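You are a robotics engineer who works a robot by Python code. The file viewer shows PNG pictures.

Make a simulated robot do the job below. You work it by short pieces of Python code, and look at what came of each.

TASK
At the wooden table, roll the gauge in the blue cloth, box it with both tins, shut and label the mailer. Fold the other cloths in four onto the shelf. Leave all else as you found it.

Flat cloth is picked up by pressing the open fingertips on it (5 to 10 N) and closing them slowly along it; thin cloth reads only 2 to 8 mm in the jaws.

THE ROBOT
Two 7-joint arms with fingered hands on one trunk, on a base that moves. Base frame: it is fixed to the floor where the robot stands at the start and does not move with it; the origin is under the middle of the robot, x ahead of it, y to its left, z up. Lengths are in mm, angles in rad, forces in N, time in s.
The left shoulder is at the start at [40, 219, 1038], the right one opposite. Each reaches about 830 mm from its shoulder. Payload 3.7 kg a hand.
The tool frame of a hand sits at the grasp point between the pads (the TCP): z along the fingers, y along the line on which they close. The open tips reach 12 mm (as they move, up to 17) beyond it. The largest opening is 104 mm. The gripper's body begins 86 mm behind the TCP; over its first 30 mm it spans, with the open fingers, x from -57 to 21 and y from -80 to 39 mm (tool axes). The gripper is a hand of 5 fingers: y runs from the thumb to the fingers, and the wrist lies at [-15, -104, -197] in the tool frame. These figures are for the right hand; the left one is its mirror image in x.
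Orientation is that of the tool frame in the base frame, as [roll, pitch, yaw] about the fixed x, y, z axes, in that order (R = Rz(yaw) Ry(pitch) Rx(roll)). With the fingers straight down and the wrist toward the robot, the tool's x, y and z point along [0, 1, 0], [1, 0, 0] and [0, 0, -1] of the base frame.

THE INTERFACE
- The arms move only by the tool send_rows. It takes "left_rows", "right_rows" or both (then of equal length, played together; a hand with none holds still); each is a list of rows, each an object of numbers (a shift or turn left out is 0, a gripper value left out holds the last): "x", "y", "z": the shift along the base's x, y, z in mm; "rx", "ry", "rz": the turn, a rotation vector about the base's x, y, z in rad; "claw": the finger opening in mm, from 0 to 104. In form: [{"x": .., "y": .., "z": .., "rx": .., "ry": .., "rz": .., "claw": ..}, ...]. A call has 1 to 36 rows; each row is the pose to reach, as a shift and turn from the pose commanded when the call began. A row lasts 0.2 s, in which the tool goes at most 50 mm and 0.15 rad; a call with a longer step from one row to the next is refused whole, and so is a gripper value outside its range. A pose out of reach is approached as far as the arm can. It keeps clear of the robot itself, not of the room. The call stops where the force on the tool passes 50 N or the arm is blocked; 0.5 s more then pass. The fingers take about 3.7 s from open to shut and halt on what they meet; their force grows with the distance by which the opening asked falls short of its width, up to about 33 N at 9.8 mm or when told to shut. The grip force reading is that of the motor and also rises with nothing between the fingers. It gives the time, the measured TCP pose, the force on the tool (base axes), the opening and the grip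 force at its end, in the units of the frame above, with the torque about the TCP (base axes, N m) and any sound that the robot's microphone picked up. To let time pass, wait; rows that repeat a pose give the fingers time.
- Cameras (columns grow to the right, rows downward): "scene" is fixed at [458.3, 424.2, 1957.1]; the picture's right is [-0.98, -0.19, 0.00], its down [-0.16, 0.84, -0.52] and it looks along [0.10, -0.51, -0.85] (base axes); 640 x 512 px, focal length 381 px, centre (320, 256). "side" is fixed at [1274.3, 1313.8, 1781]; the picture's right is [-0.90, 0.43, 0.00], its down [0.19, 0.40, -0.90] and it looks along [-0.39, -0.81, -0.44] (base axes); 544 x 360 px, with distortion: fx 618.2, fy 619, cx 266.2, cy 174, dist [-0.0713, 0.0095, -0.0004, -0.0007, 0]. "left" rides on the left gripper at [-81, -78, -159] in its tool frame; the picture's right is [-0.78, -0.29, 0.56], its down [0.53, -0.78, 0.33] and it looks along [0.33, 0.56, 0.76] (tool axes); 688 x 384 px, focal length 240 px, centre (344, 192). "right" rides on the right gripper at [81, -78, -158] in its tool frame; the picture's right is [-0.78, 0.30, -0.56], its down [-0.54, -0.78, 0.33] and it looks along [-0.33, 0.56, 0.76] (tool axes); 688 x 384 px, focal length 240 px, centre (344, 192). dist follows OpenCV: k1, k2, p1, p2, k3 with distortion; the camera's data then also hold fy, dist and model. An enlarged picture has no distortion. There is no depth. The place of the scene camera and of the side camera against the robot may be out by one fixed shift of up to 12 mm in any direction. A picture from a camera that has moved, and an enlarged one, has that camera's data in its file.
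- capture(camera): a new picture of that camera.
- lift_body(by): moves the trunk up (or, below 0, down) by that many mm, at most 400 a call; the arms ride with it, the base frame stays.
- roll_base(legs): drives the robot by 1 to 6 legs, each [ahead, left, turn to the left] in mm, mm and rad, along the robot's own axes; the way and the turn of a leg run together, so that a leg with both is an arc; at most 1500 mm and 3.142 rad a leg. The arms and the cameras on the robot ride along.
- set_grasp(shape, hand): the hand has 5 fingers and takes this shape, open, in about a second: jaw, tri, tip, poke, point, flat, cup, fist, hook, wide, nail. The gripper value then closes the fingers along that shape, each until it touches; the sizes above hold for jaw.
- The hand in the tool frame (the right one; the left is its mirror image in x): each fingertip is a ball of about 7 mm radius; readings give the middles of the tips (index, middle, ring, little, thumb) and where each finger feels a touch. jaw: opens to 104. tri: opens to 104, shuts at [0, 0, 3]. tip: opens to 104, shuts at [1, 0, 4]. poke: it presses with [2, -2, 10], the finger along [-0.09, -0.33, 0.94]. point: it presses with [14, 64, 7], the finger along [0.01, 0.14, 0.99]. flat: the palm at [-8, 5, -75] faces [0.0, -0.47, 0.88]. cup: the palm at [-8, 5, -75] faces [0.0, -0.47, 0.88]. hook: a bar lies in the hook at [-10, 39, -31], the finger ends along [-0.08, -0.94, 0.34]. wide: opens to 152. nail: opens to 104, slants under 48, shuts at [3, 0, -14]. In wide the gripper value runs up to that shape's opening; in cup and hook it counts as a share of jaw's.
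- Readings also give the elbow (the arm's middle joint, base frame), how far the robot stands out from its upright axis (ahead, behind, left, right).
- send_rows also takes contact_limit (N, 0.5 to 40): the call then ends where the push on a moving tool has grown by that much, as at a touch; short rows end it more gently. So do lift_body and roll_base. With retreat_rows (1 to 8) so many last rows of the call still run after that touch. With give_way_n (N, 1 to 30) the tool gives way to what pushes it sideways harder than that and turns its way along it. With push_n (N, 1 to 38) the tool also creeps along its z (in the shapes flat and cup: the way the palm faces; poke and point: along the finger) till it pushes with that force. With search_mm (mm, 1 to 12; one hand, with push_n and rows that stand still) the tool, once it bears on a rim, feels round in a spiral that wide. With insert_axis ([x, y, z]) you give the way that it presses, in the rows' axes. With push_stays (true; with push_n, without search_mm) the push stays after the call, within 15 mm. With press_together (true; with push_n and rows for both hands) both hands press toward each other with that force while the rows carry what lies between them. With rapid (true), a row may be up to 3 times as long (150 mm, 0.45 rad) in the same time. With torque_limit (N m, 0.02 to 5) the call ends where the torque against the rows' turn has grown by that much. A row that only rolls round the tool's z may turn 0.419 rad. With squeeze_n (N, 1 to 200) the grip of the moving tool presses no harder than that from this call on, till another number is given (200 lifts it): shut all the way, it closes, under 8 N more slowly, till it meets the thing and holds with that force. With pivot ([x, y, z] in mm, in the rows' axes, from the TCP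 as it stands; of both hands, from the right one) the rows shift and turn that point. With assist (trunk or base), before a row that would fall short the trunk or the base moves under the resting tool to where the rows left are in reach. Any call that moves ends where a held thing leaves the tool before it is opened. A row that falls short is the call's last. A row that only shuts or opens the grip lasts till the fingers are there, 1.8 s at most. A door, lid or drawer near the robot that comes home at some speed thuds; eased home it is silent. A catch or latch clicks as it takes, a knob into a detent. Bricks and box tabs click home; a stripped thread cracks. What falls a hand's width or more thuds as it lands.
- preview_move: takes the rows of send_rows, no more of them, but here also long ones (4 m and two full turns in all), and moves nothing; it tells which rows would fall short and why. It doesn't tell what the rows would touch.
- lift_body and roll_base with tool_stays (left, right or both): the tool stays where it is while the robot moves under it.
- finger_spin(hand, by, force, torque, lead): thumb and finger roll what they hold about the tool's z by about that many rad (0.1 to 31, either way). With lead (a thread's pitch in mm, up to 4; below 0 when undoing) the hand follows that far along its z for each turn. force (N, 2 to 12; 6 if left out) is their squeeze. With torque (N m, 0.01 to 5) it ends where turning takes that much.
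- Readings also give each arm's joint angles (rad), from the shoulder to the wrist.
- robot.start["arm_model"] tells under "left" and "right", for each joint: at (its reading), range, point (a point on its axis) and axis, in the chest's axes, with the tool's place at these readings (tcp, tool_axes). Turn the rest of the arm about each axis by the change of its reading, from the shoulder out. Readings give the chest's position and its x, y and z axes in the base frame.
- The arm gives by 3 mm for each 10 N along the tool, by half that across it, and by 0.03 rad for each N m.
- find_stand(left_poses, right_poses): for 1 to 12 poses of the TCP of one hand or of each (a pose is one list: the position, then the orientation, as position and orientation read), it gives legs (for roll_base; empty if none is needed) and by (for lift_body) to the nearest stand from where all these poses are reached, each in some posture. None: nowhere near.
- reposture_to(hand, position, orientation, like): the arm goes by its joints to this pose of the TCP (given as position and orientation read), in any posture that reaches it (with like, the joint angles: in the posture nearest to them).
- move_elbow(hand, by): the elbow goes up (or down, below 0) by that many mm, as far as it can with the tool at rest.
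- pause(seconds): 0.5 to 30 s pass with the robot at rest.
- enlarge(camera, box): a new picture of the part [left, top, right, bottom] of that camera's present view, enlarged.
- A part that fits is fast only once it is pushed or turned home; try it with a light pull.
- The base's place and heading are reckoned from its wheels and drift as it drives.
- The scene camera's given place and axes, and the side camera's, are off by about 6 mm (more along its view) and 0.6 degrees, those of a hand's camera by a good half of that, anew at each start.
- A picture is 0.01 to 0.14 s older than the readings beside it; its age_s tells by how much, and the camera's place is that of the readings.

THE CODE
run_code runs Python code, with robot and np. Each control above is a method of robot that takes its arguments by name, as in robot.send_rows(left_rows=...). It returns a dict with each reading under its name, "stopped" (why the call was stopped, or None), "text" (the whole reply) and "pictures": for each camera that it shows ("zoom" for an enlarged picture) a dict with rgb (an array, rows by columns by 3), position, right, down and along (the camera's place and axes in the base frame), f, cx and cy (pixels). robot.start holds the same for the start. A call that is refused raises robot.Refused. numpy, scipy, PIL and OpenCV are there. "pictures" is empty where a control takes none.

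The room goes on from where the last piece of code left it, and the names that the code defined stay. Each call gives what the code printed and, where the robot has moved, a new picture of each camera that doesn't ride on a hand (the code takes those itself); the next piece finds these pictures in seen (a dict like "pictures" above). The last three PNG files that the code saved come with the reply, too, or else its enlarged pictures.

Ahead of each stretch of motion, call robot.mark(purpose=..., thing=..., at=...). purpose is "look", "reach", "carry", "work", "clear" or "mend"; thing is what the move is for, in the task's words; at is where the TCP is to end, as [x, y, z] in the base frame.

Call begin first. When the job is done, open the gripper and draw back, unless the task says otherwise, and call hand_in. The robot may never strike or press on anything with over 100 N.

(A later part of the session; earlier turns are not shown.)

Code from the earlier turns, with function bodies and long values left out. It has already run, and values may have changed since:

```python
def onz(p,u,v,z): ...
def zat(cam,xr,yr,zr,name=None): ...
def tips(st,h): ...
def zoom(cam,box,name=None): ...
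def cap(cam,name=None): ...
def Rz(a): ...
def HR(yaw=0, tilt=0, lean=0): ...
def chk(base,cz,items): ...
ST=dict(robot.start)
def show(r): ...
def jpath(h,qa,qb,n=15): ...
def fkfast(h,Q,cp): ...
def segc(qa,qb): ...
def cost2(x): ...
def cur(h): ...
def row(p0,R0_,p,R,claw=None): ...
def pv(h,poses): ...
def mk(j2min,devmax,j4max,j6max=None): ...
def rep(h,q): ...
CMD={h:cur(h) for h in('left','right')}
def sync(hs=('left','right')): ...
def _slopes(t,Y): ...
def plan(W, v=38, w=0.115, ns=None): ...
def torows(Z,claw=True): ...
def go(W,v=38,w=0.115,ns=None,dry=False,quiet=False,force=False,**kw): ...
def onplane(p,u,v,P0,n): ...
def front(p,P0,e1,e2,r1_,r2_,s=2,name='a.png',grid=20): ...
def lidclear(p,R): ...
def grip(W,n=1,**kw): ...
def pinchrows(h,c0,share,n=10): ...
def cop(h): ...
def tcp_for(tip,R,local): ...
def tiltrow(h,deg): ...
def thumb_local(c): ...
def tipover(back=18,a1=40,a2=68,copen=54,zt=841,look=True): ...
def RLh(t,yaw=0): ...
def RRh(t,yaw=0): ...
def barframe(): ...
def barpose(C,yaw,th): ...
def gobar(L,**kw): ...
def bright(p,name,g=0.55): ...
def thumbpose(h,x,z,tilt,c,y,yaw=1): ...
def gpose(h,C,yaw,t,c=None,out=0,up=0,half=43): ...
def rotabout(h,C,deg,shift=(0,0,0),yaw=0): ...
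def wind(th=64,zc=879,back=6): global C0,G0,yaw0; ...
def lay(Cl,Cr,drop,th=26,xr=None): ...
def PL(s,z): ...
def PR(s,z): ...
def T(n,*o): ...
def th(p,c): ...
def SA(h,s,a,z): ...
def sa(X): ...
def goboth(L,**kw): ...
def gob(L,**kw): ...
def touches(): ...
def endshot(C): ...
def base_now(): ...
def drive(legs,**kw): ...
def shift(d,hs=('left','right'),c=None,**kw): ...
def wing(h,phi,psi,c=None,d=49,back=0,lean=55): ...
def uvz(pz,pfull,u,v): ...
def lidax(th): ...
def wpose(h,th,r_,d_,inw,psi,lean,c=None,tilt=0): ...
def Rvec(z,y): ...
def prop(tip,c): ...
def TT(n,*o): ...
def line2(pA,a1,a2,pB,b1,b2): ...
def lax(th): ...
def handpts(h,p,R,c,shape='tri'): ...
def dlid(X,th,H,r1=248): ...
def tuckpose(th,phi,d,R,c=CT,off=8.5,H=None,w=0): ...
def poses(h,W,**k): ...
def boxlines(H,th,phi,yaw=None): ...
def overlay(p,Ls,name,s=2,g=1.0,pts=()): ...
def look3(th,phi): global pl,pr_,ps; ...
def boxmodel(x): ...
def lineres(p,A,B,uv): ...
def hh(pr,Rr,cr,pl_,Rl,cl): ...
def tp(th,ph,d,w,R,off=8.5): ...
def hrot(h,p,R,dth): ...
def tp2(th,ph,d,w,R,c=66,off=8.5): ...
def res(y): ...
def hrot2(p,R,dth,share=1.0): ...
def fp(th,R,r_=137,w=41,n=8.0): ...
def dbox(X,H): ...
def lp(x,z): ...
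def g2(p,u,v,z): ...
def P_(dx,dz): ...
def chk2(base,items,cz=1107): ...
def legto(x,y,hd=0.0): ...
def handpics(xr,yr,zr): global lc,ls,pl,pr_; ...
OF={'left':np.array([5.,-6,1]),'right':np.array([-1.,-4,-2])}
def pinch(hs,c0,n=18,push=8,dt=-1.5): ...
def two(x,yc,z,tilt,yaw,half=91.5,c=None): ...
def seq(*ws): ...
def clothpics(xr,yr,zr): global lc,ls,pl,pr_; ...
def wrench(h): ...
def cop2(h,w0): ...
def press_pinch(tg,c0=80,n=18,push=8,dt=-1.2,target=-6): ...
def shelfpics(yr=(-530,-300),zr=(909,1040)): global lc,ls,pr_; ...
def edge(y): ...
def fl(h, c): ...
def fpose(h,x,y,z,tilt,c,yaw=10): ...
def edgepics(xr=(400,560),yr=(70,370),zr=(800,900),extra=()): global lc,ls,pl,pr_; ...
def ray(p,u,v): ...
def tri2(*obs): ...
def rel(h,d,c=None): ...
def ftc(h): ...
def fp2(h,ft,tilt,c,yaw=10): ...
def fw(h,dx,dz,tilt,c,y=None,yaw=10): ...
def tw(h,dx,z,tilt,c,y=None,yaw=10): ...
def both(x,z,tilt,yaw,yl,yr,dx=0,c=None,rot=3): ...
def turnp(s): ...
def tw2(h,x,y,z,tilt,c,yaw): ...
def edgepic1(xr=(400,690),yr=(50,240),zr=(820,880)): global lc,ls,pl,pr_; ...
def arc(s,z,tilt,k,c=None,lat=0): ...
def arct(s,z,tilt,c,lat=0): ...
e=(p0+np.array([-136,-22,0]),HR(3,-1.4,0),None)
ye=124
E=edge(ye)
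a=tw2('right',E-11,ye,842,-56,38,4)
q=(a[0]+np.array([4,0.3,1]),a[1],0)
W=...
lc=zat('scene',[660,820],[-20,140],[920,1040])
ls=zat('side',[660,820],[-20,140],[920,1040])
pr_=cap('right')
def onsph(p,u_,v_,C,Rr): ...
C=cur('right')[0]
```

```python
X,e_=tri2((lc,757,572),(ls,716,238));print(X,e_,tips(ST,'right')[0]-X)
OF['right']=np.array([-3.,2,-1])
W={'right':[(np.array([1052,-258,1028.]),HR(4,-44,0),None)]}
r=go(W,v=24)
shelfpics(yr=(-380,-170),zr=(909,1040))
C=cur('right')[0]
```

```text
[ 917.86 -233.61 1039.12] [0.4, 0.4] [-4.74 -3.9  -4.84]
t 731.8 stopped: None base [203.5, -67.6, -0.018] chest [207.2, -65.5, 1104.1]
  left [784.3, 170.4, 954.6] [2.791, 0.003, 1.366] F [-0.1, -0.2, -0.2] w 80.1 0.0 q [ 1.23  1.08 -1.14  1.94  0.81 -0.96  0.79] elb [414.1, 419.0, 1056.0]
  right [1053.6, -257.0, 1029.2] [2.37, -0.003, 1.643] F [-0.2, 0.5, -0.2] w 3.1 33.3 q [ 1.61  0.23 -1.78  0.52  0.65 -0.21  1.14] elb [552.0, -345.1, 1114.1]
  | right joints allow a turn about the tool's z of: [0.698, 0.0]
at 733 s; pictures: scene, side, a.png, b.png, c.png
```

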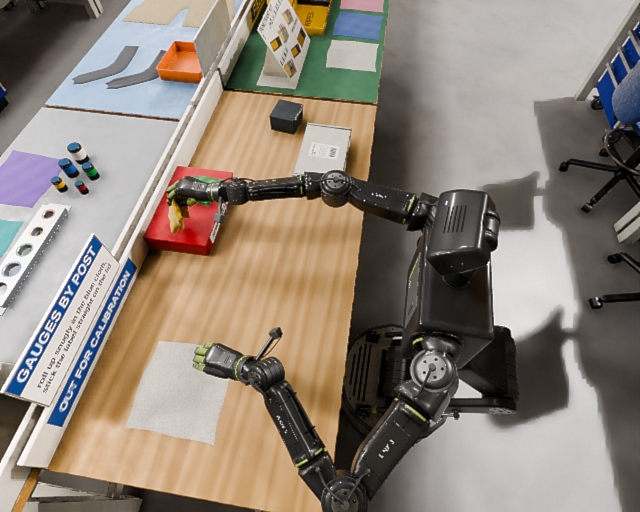

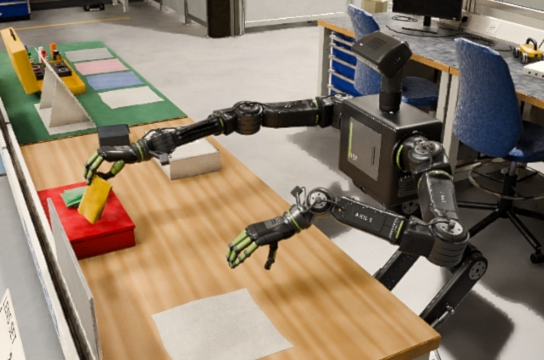

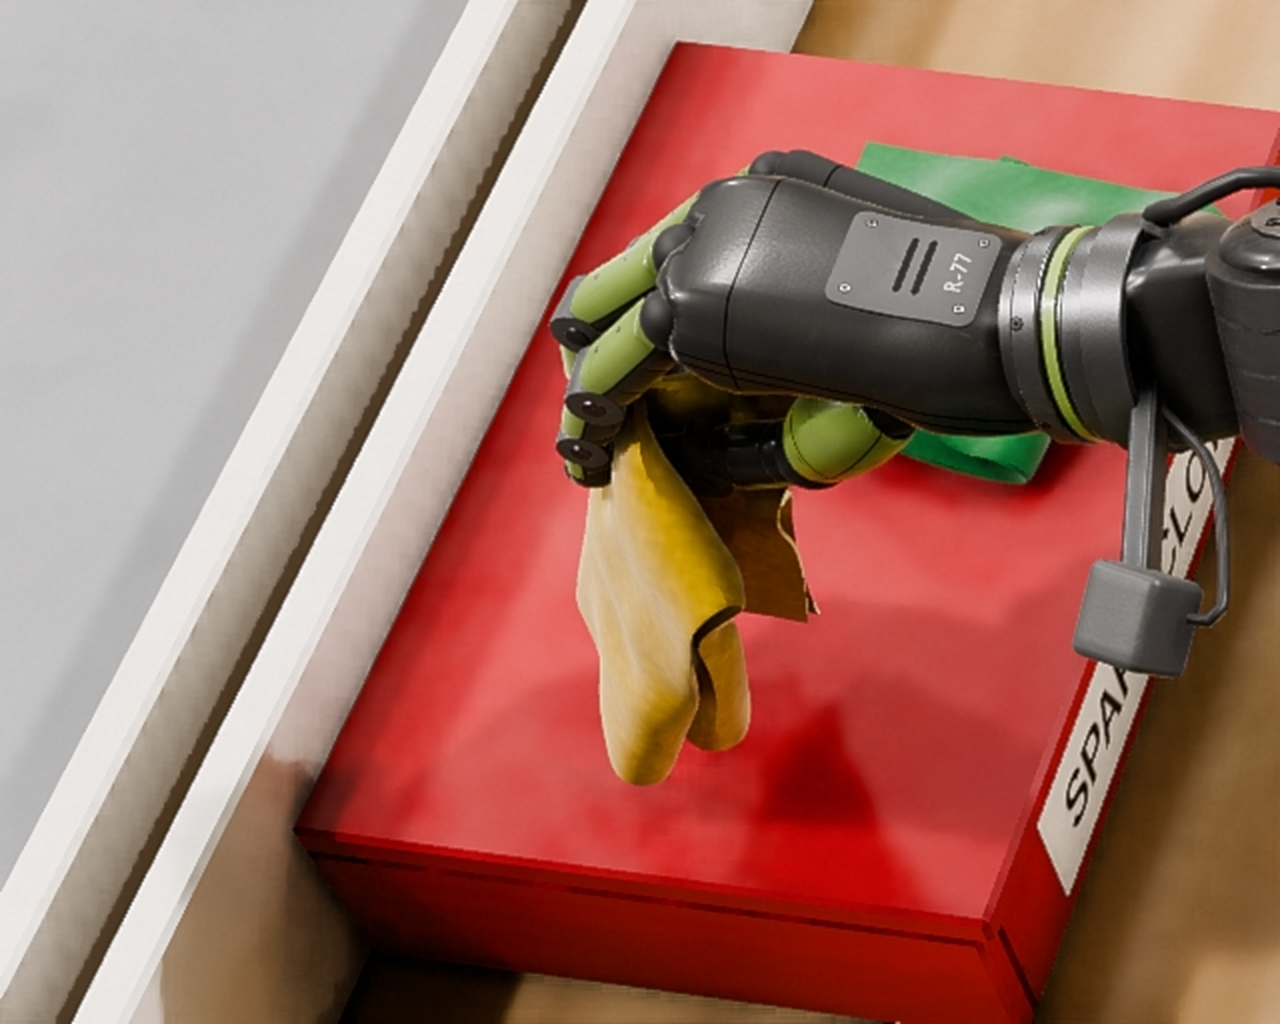

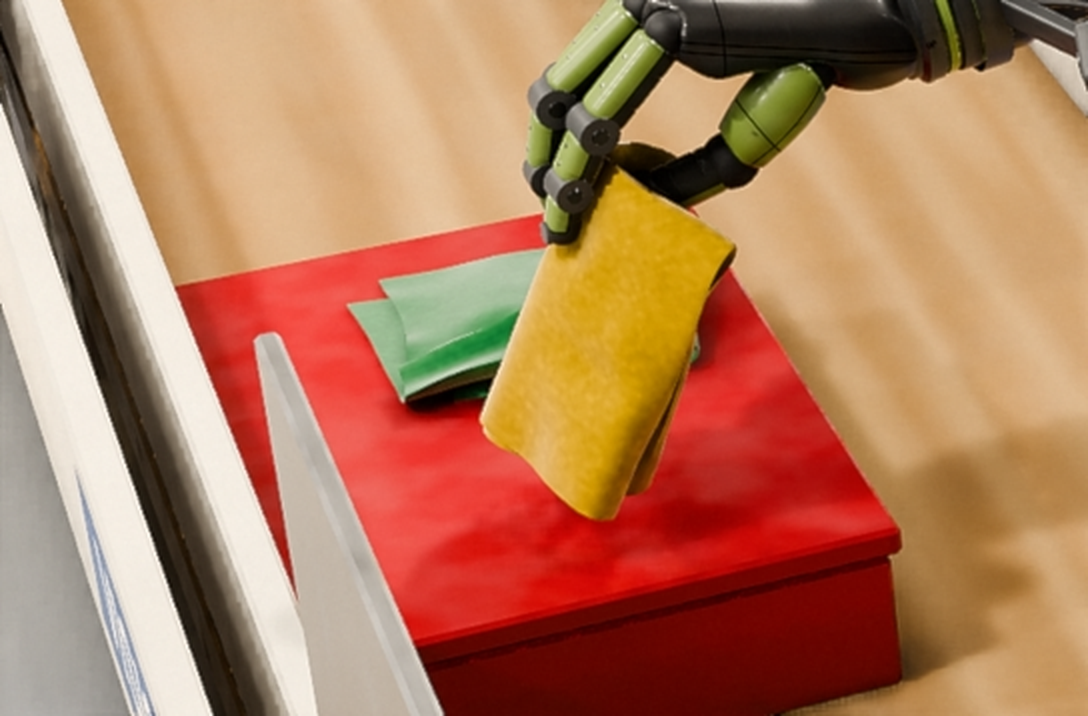

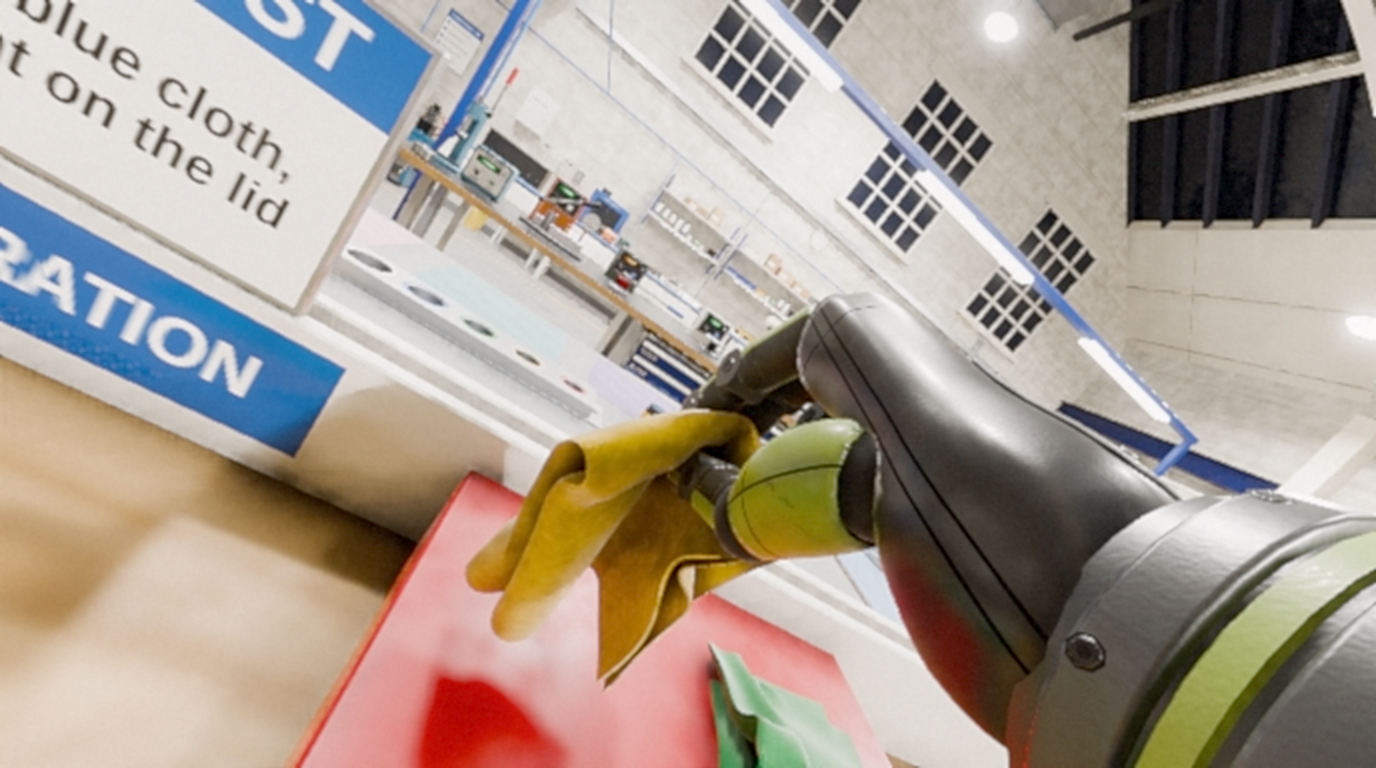

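```python
print(tri2((lc,808,620),(pr_,605,685)),C)
W={'right':[(np.array([1054,-264,1016.]),HR(4,-63,0),None),(np.array([1026,-260,980.]),HR(4,-65,0),None),(np.array([1000,-256,955.]),HR(4,-64,0),None)]}
r=go(W,v=11)
shelfpics(yr=(-380,-170),zr=(909,1000))
```

```text
(array([1058.84, -287.37,  913.35]), [4.3, 4.3]) [1053.6 -257.  1029.2]
t 736.1 stopped: None base [203.5, -67.6, -0.018] chest [207.0, -65.4, 1104.8]
  left [784.4, 170.4, 954.6] [2.791, 0.003, 1.366] F [0.1, -0.2, -0.3] w 80.1 0.0 q [ 1.22  1.07 -1.14  1.93  0.81 -0.96  0.79] elb [413.9, 419.1, 1057.1]
  right [1000.4, -256.6, 954.2] [2.023, 0.001, 1.644] F [0.1, 0.6, -0.3] w 3.1 32.7 q [ 0.9   0.23 -0.54  0.96 -1.32 -0.2   1.85] elb [491.9, -353.8, 924.0]
  | right joints allow a turn about the tool's z of: [2.269, -0.698]
at 736 s; pictures: scene, side, a.png, b.png, c.png
```

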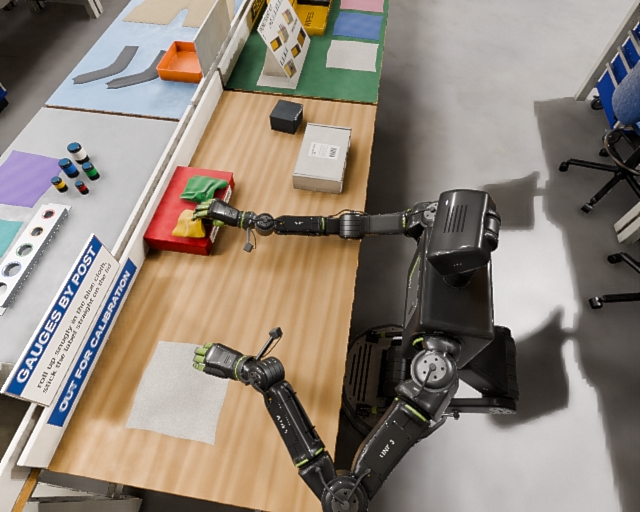

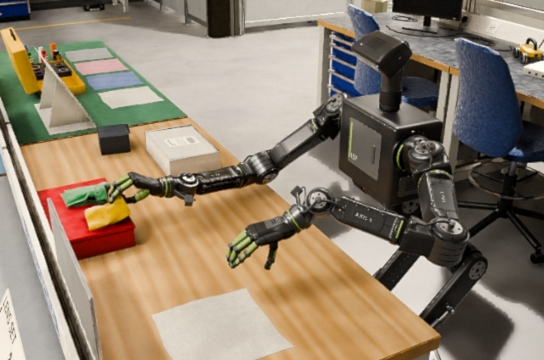

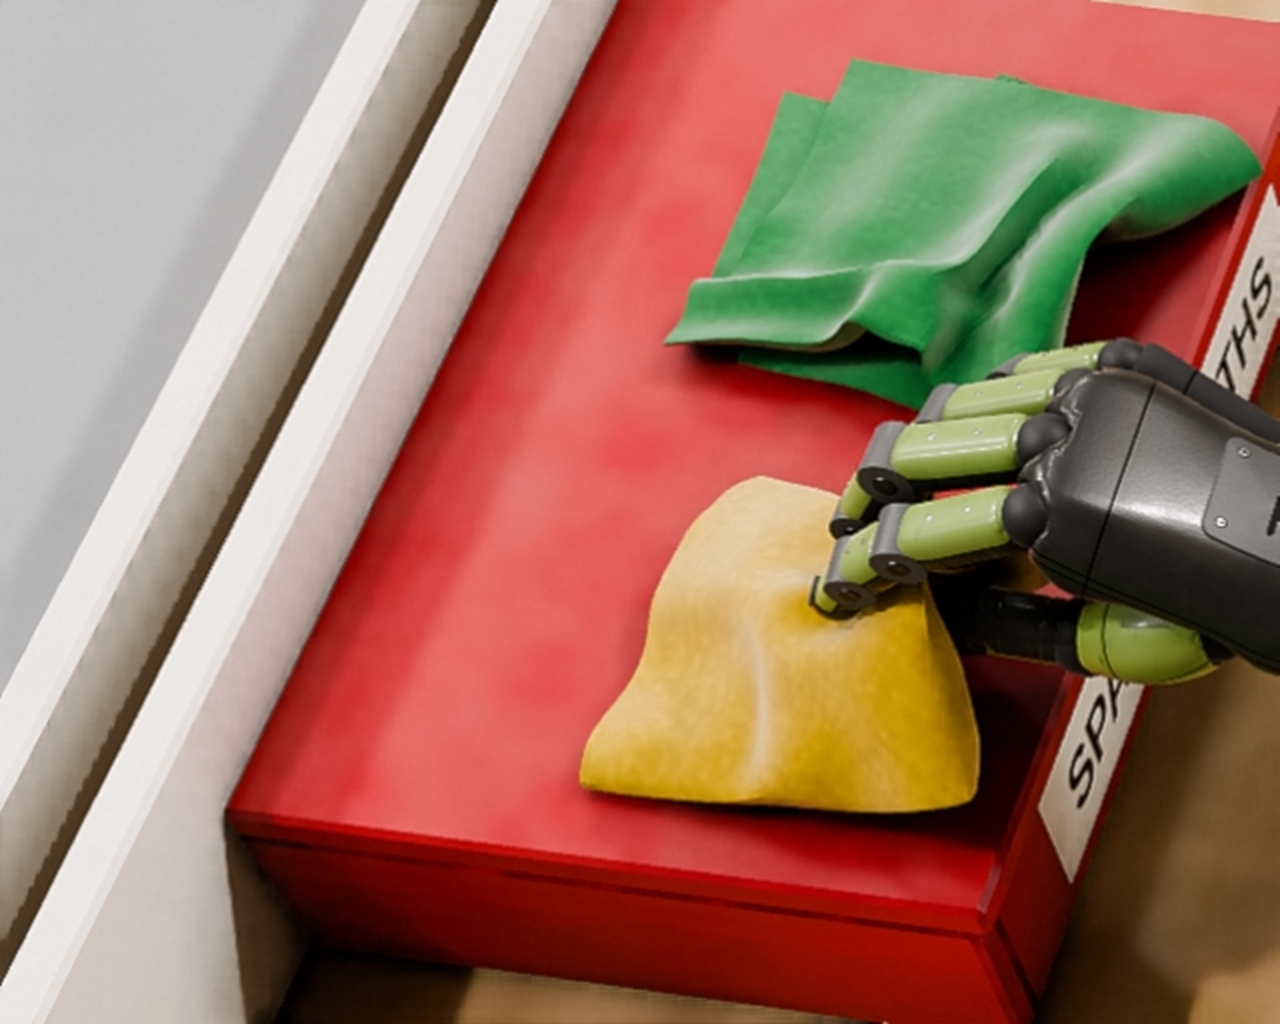

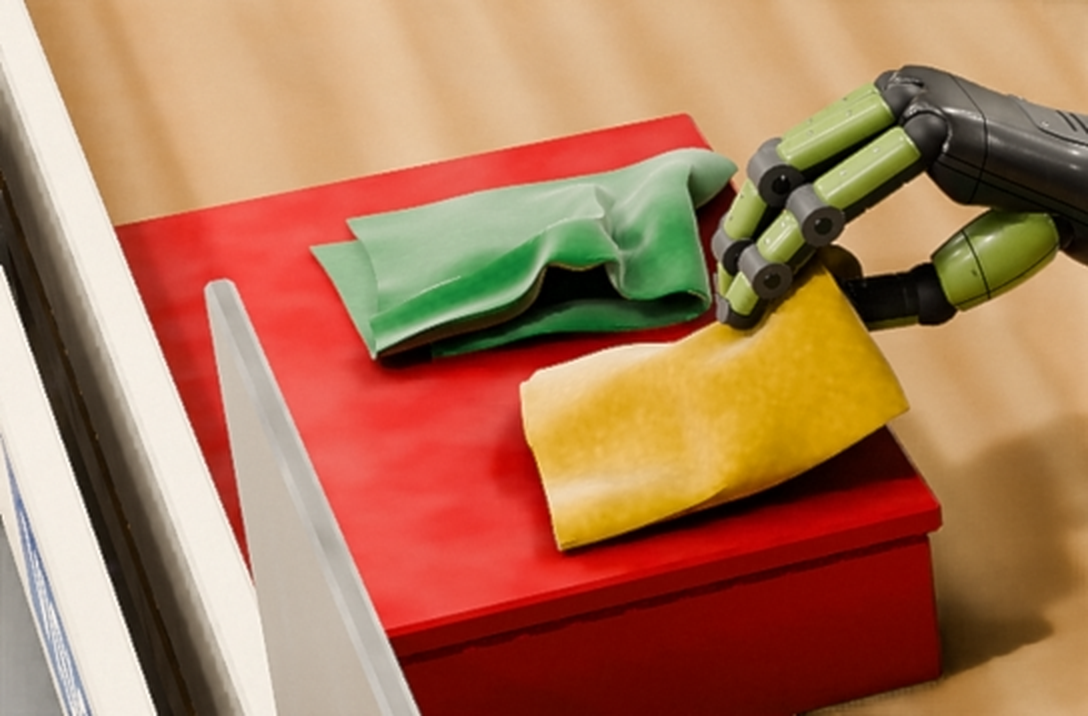

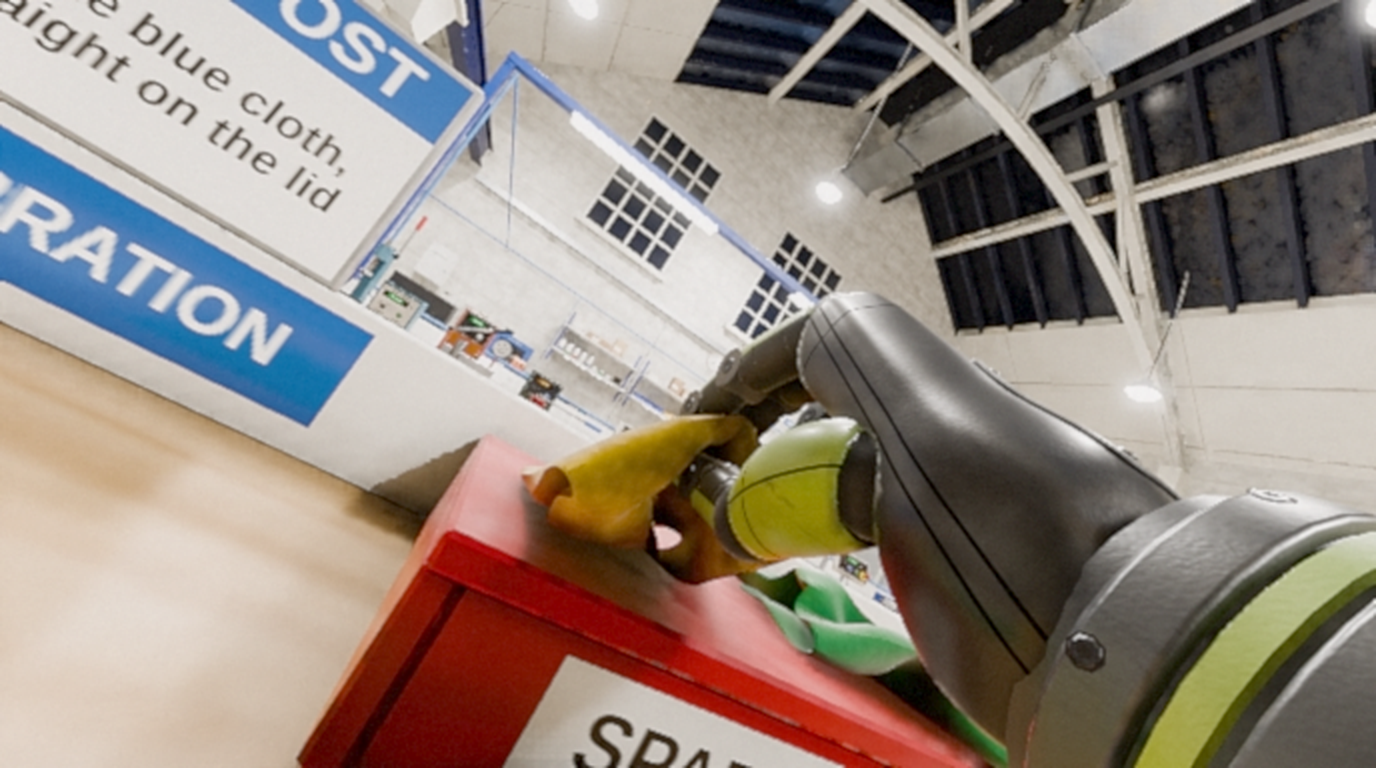

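```python
z=zoom('right',[250,190,400,310]);overlay(z,[],'a.png',g=0.55)
z=zat('scene',[970,1090],[-330,-200],[909,960]);overlay(z,[],'b.png',g=0.8)
z=zat('left',[960,1100],[-350,-180],[909,970]);overlay(z,[],'c.png',g=0.8)
```

```text
at 736 s; pictures: a.png, b.png, c.png
```

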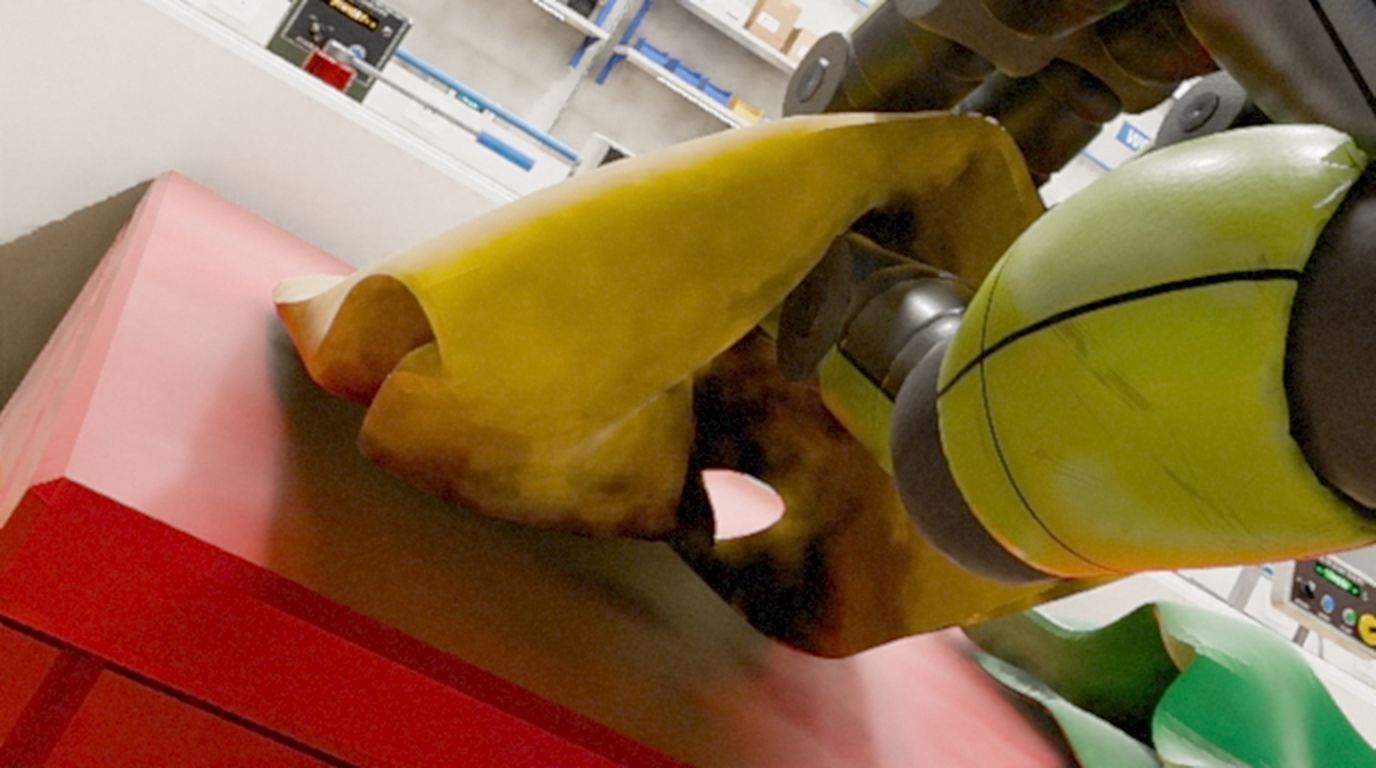

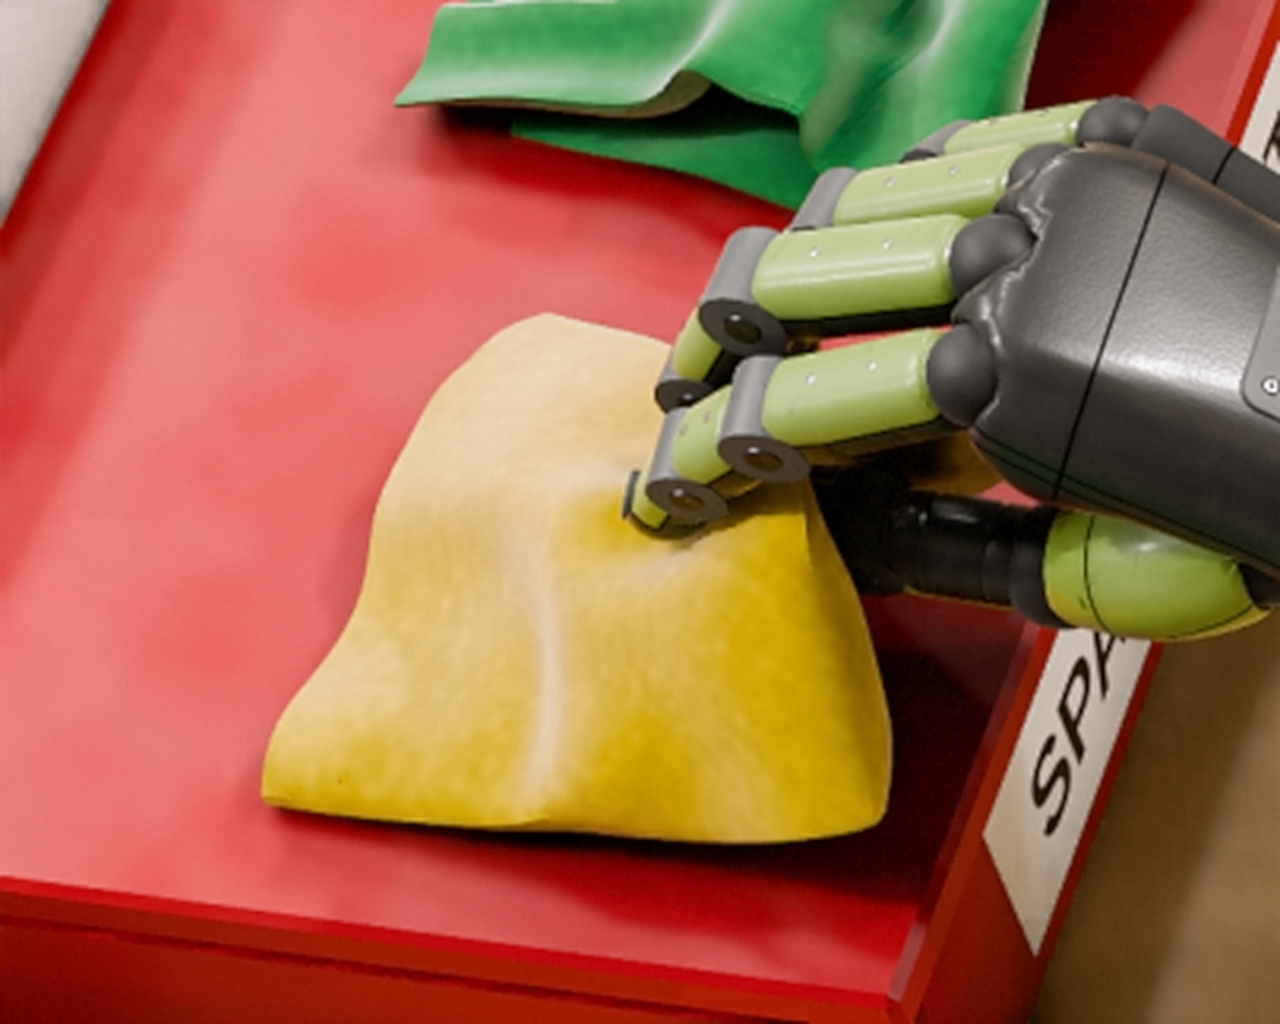

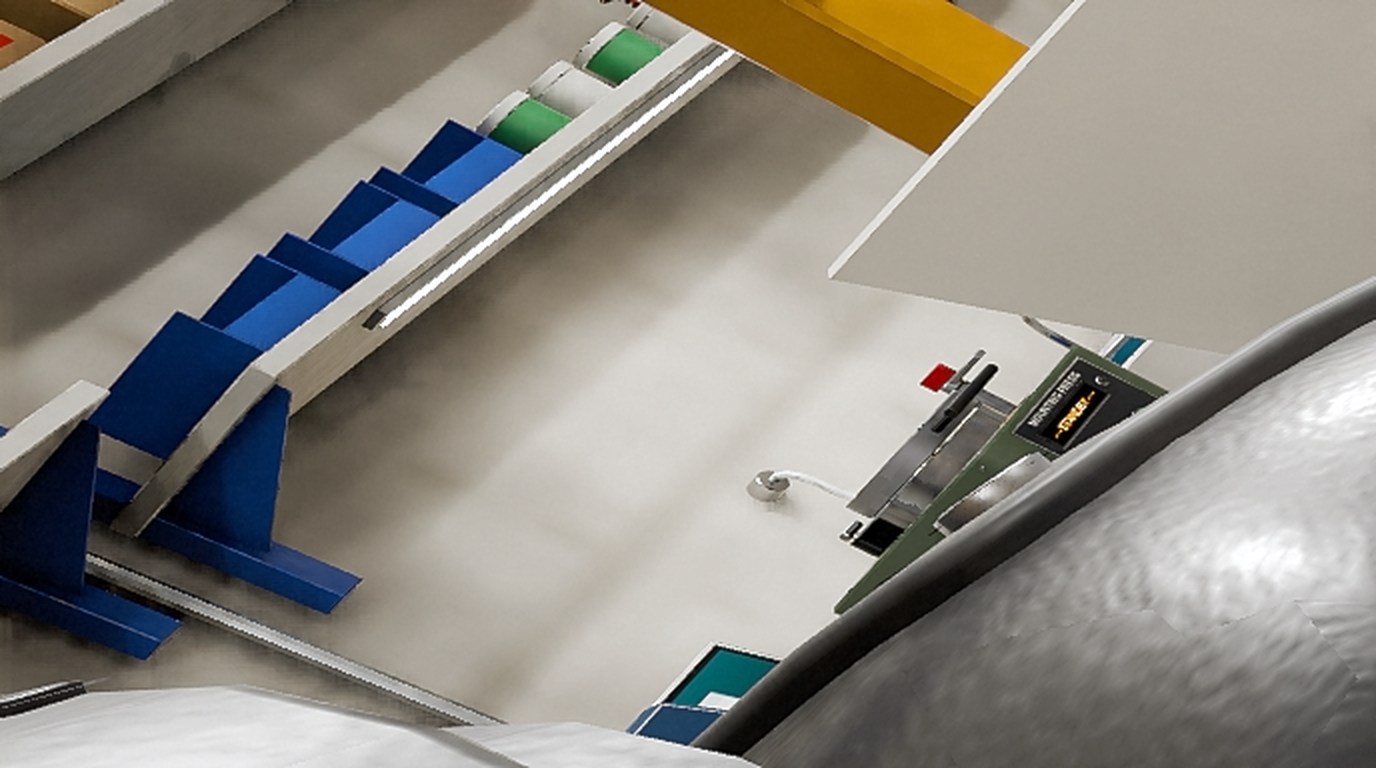

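```python
robot.mark(purpose="mend",thing="yellow cloth",at=[1012,-248,995])
def HZ(yaw,tilt,roll): return HR(yaw,tilt,0)@Rz(roll)
W={'right':[(np.array([1014,-248,998.]),HZ(4,-62,-45),None)]}
print(go(W,dry=True))
r=go(W,v=10)
shelfpics(yr=(-380,-170),zr=(909,1020))
```

```text
rows 7 every row is in reach
True
t 738.0 stopped: None base [203.5, -67.6, -0.018] chest [207.2, -65.5, 1105.1]
  left [784.4, 170.3, 954.5] [2.791, 0.003, 1.366] F [-0.1, -0.2, -0.2] w 80.1 0.1 q [ 1.22  1.08 -1.14  1.94  0.81 -0.96  0.79] elb [413.9, 419.1, 1057.1]
  right [1014.6, -248.0, 997.7] [2.217, 0.674, 2.08] F [-0.1, 0.7, -0.6] w 3.1 33.1 q [ 1.13  0.26 -0.47  0.75 -1.48  0.46  1.4 ] elb [525.0, -363.9, 990.0]
  | right joints allow a turn about the tool's z of: [0.349, -0.524]
at 738 s; pictures: scene, side, a.png, b.png, c.png
```

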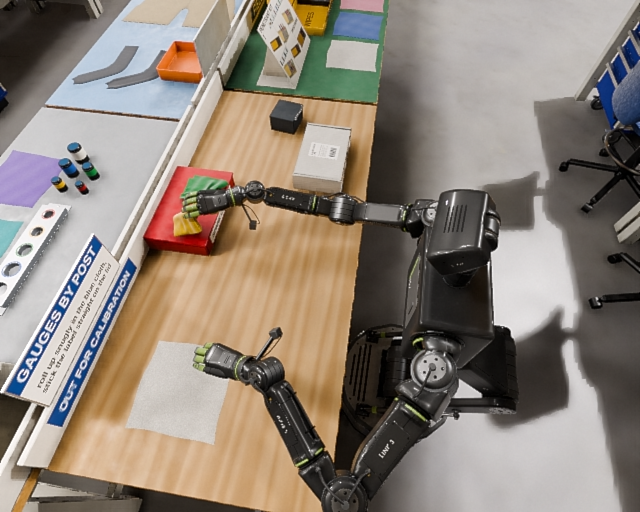

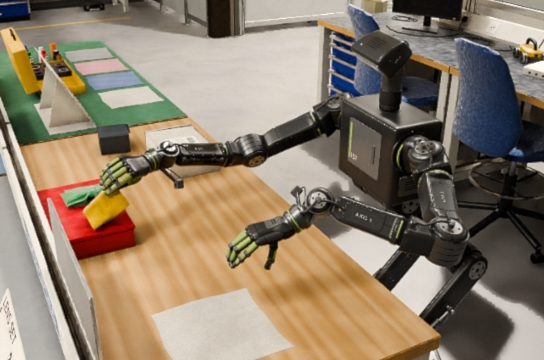

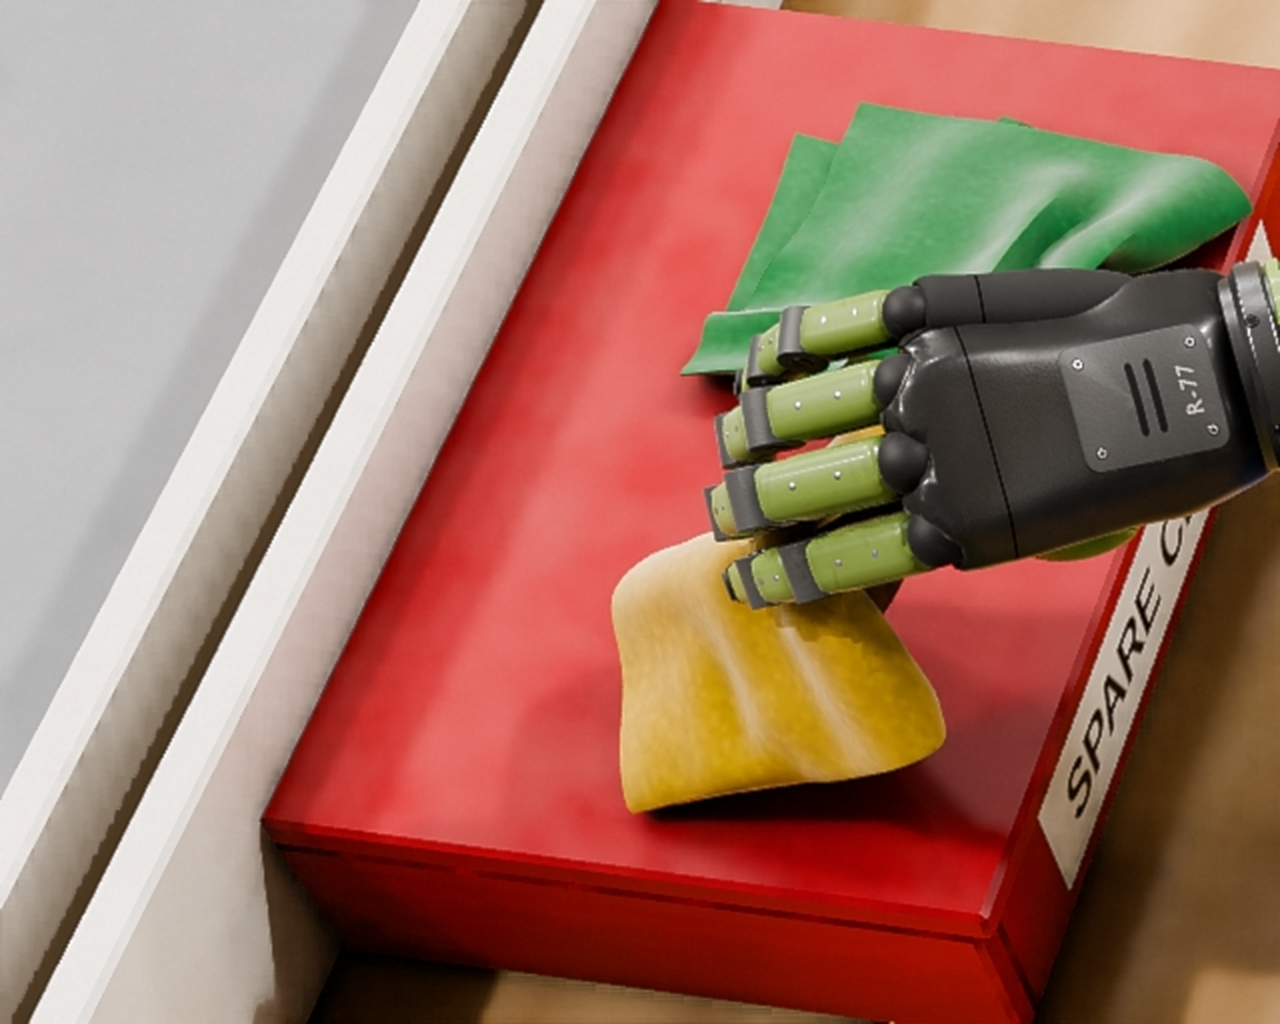

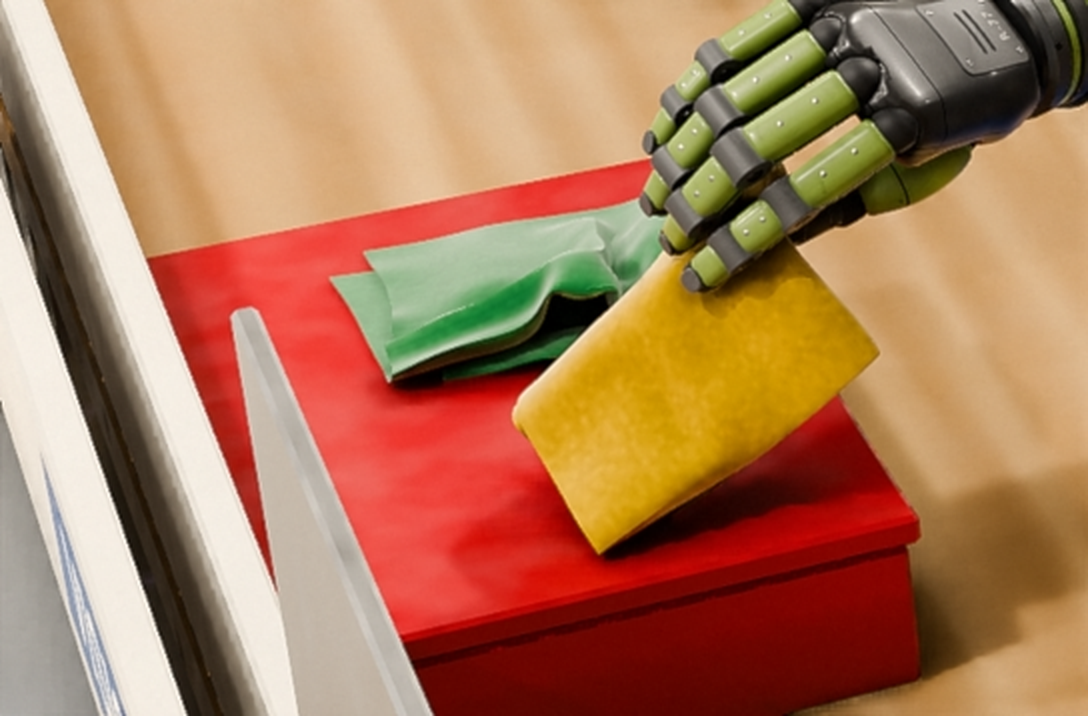

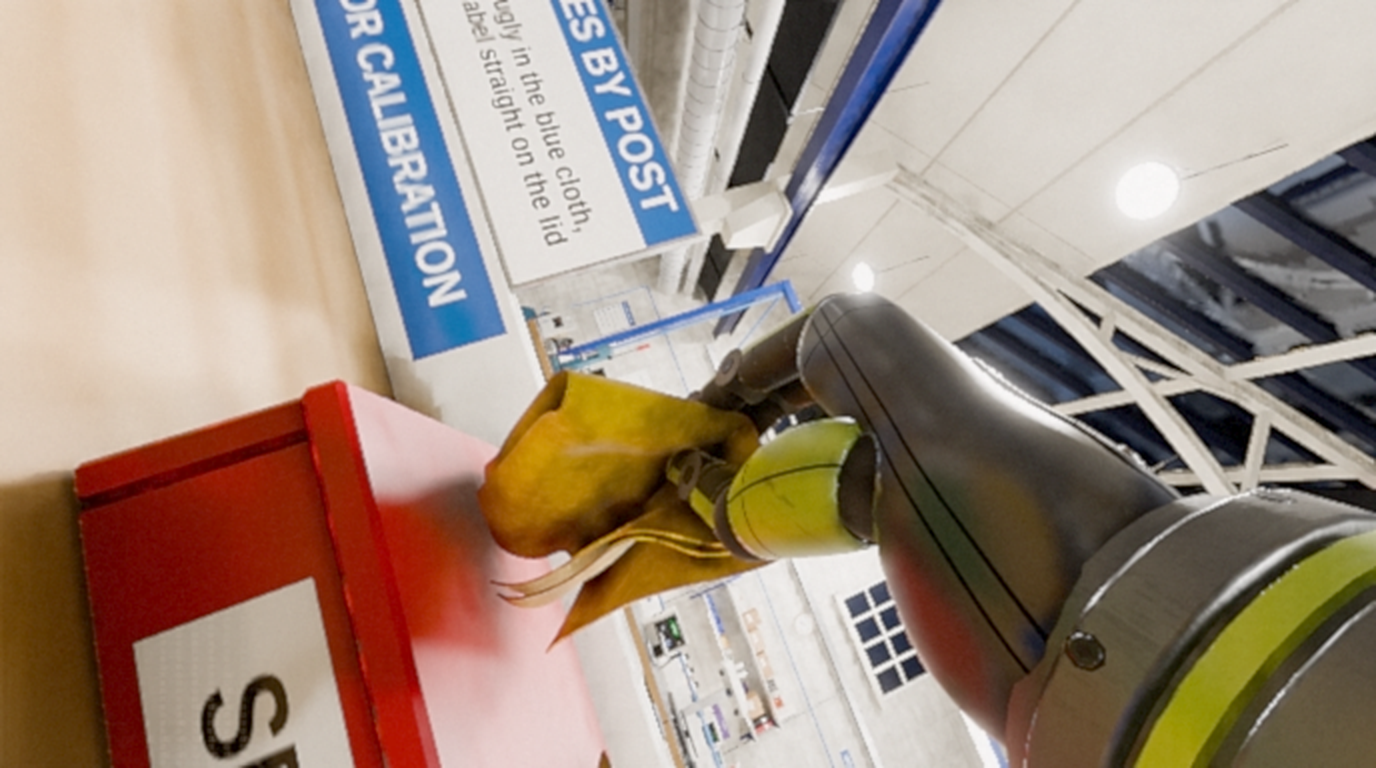

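```python
W={'right':[(np.array([1030,-254,1028.]),HZ(4,-62,-15),0),(np.array([1030,-254,1028.]),HZ(4,-62,-15),0)]}
r=go(W,v=10,ns=[5,3],squeeze_n=5)
print(ST['right_fingertips'])
shelfpics(yr=(-380,-170),zr=(909,1040))
```

```text
t 740.5 stopped: None base [203.5, -67.6, -0.018] chest [207.2, -65.4, 1105.1]
  left [784.4, 170.4, 954.5] [2.791, 0.003, 1.366] F [0.0, -0.1, -0.3] w 80.1 0.0 q [ 1.22  1.08 -1.14  1.94  0.81 -0.96  0.79] elb [413.9, 419.1, 1057.1]
  right [1030.8, -253.8, 1027.6] [2.077, 0.23, 1.766] F [-0.1, 0.4, -0.6] w 1.7 5.3 q [ 1.09  0.18 -0.38  0.81 -2.05  0.16  2.27] elb [526.1, -340.2, 977.9]
  | left_mean force: [-0.06, -0.13, -0.25]
  | right_mean force: [-0.15, 0.36, -0.57]
  | right joints allow a turn about the tool's z of: [0.0, 0.0]
[[5.6, 10.4, 4.4], [-10.3, 8.1, 2.7], [-26.6, 4.1, 0.3], [-42.2, 4.3, -12.0], [1.6, -2.8, 1.8]]
at 741 s; pictures: scene, side, a.png, b.png, c.png
```

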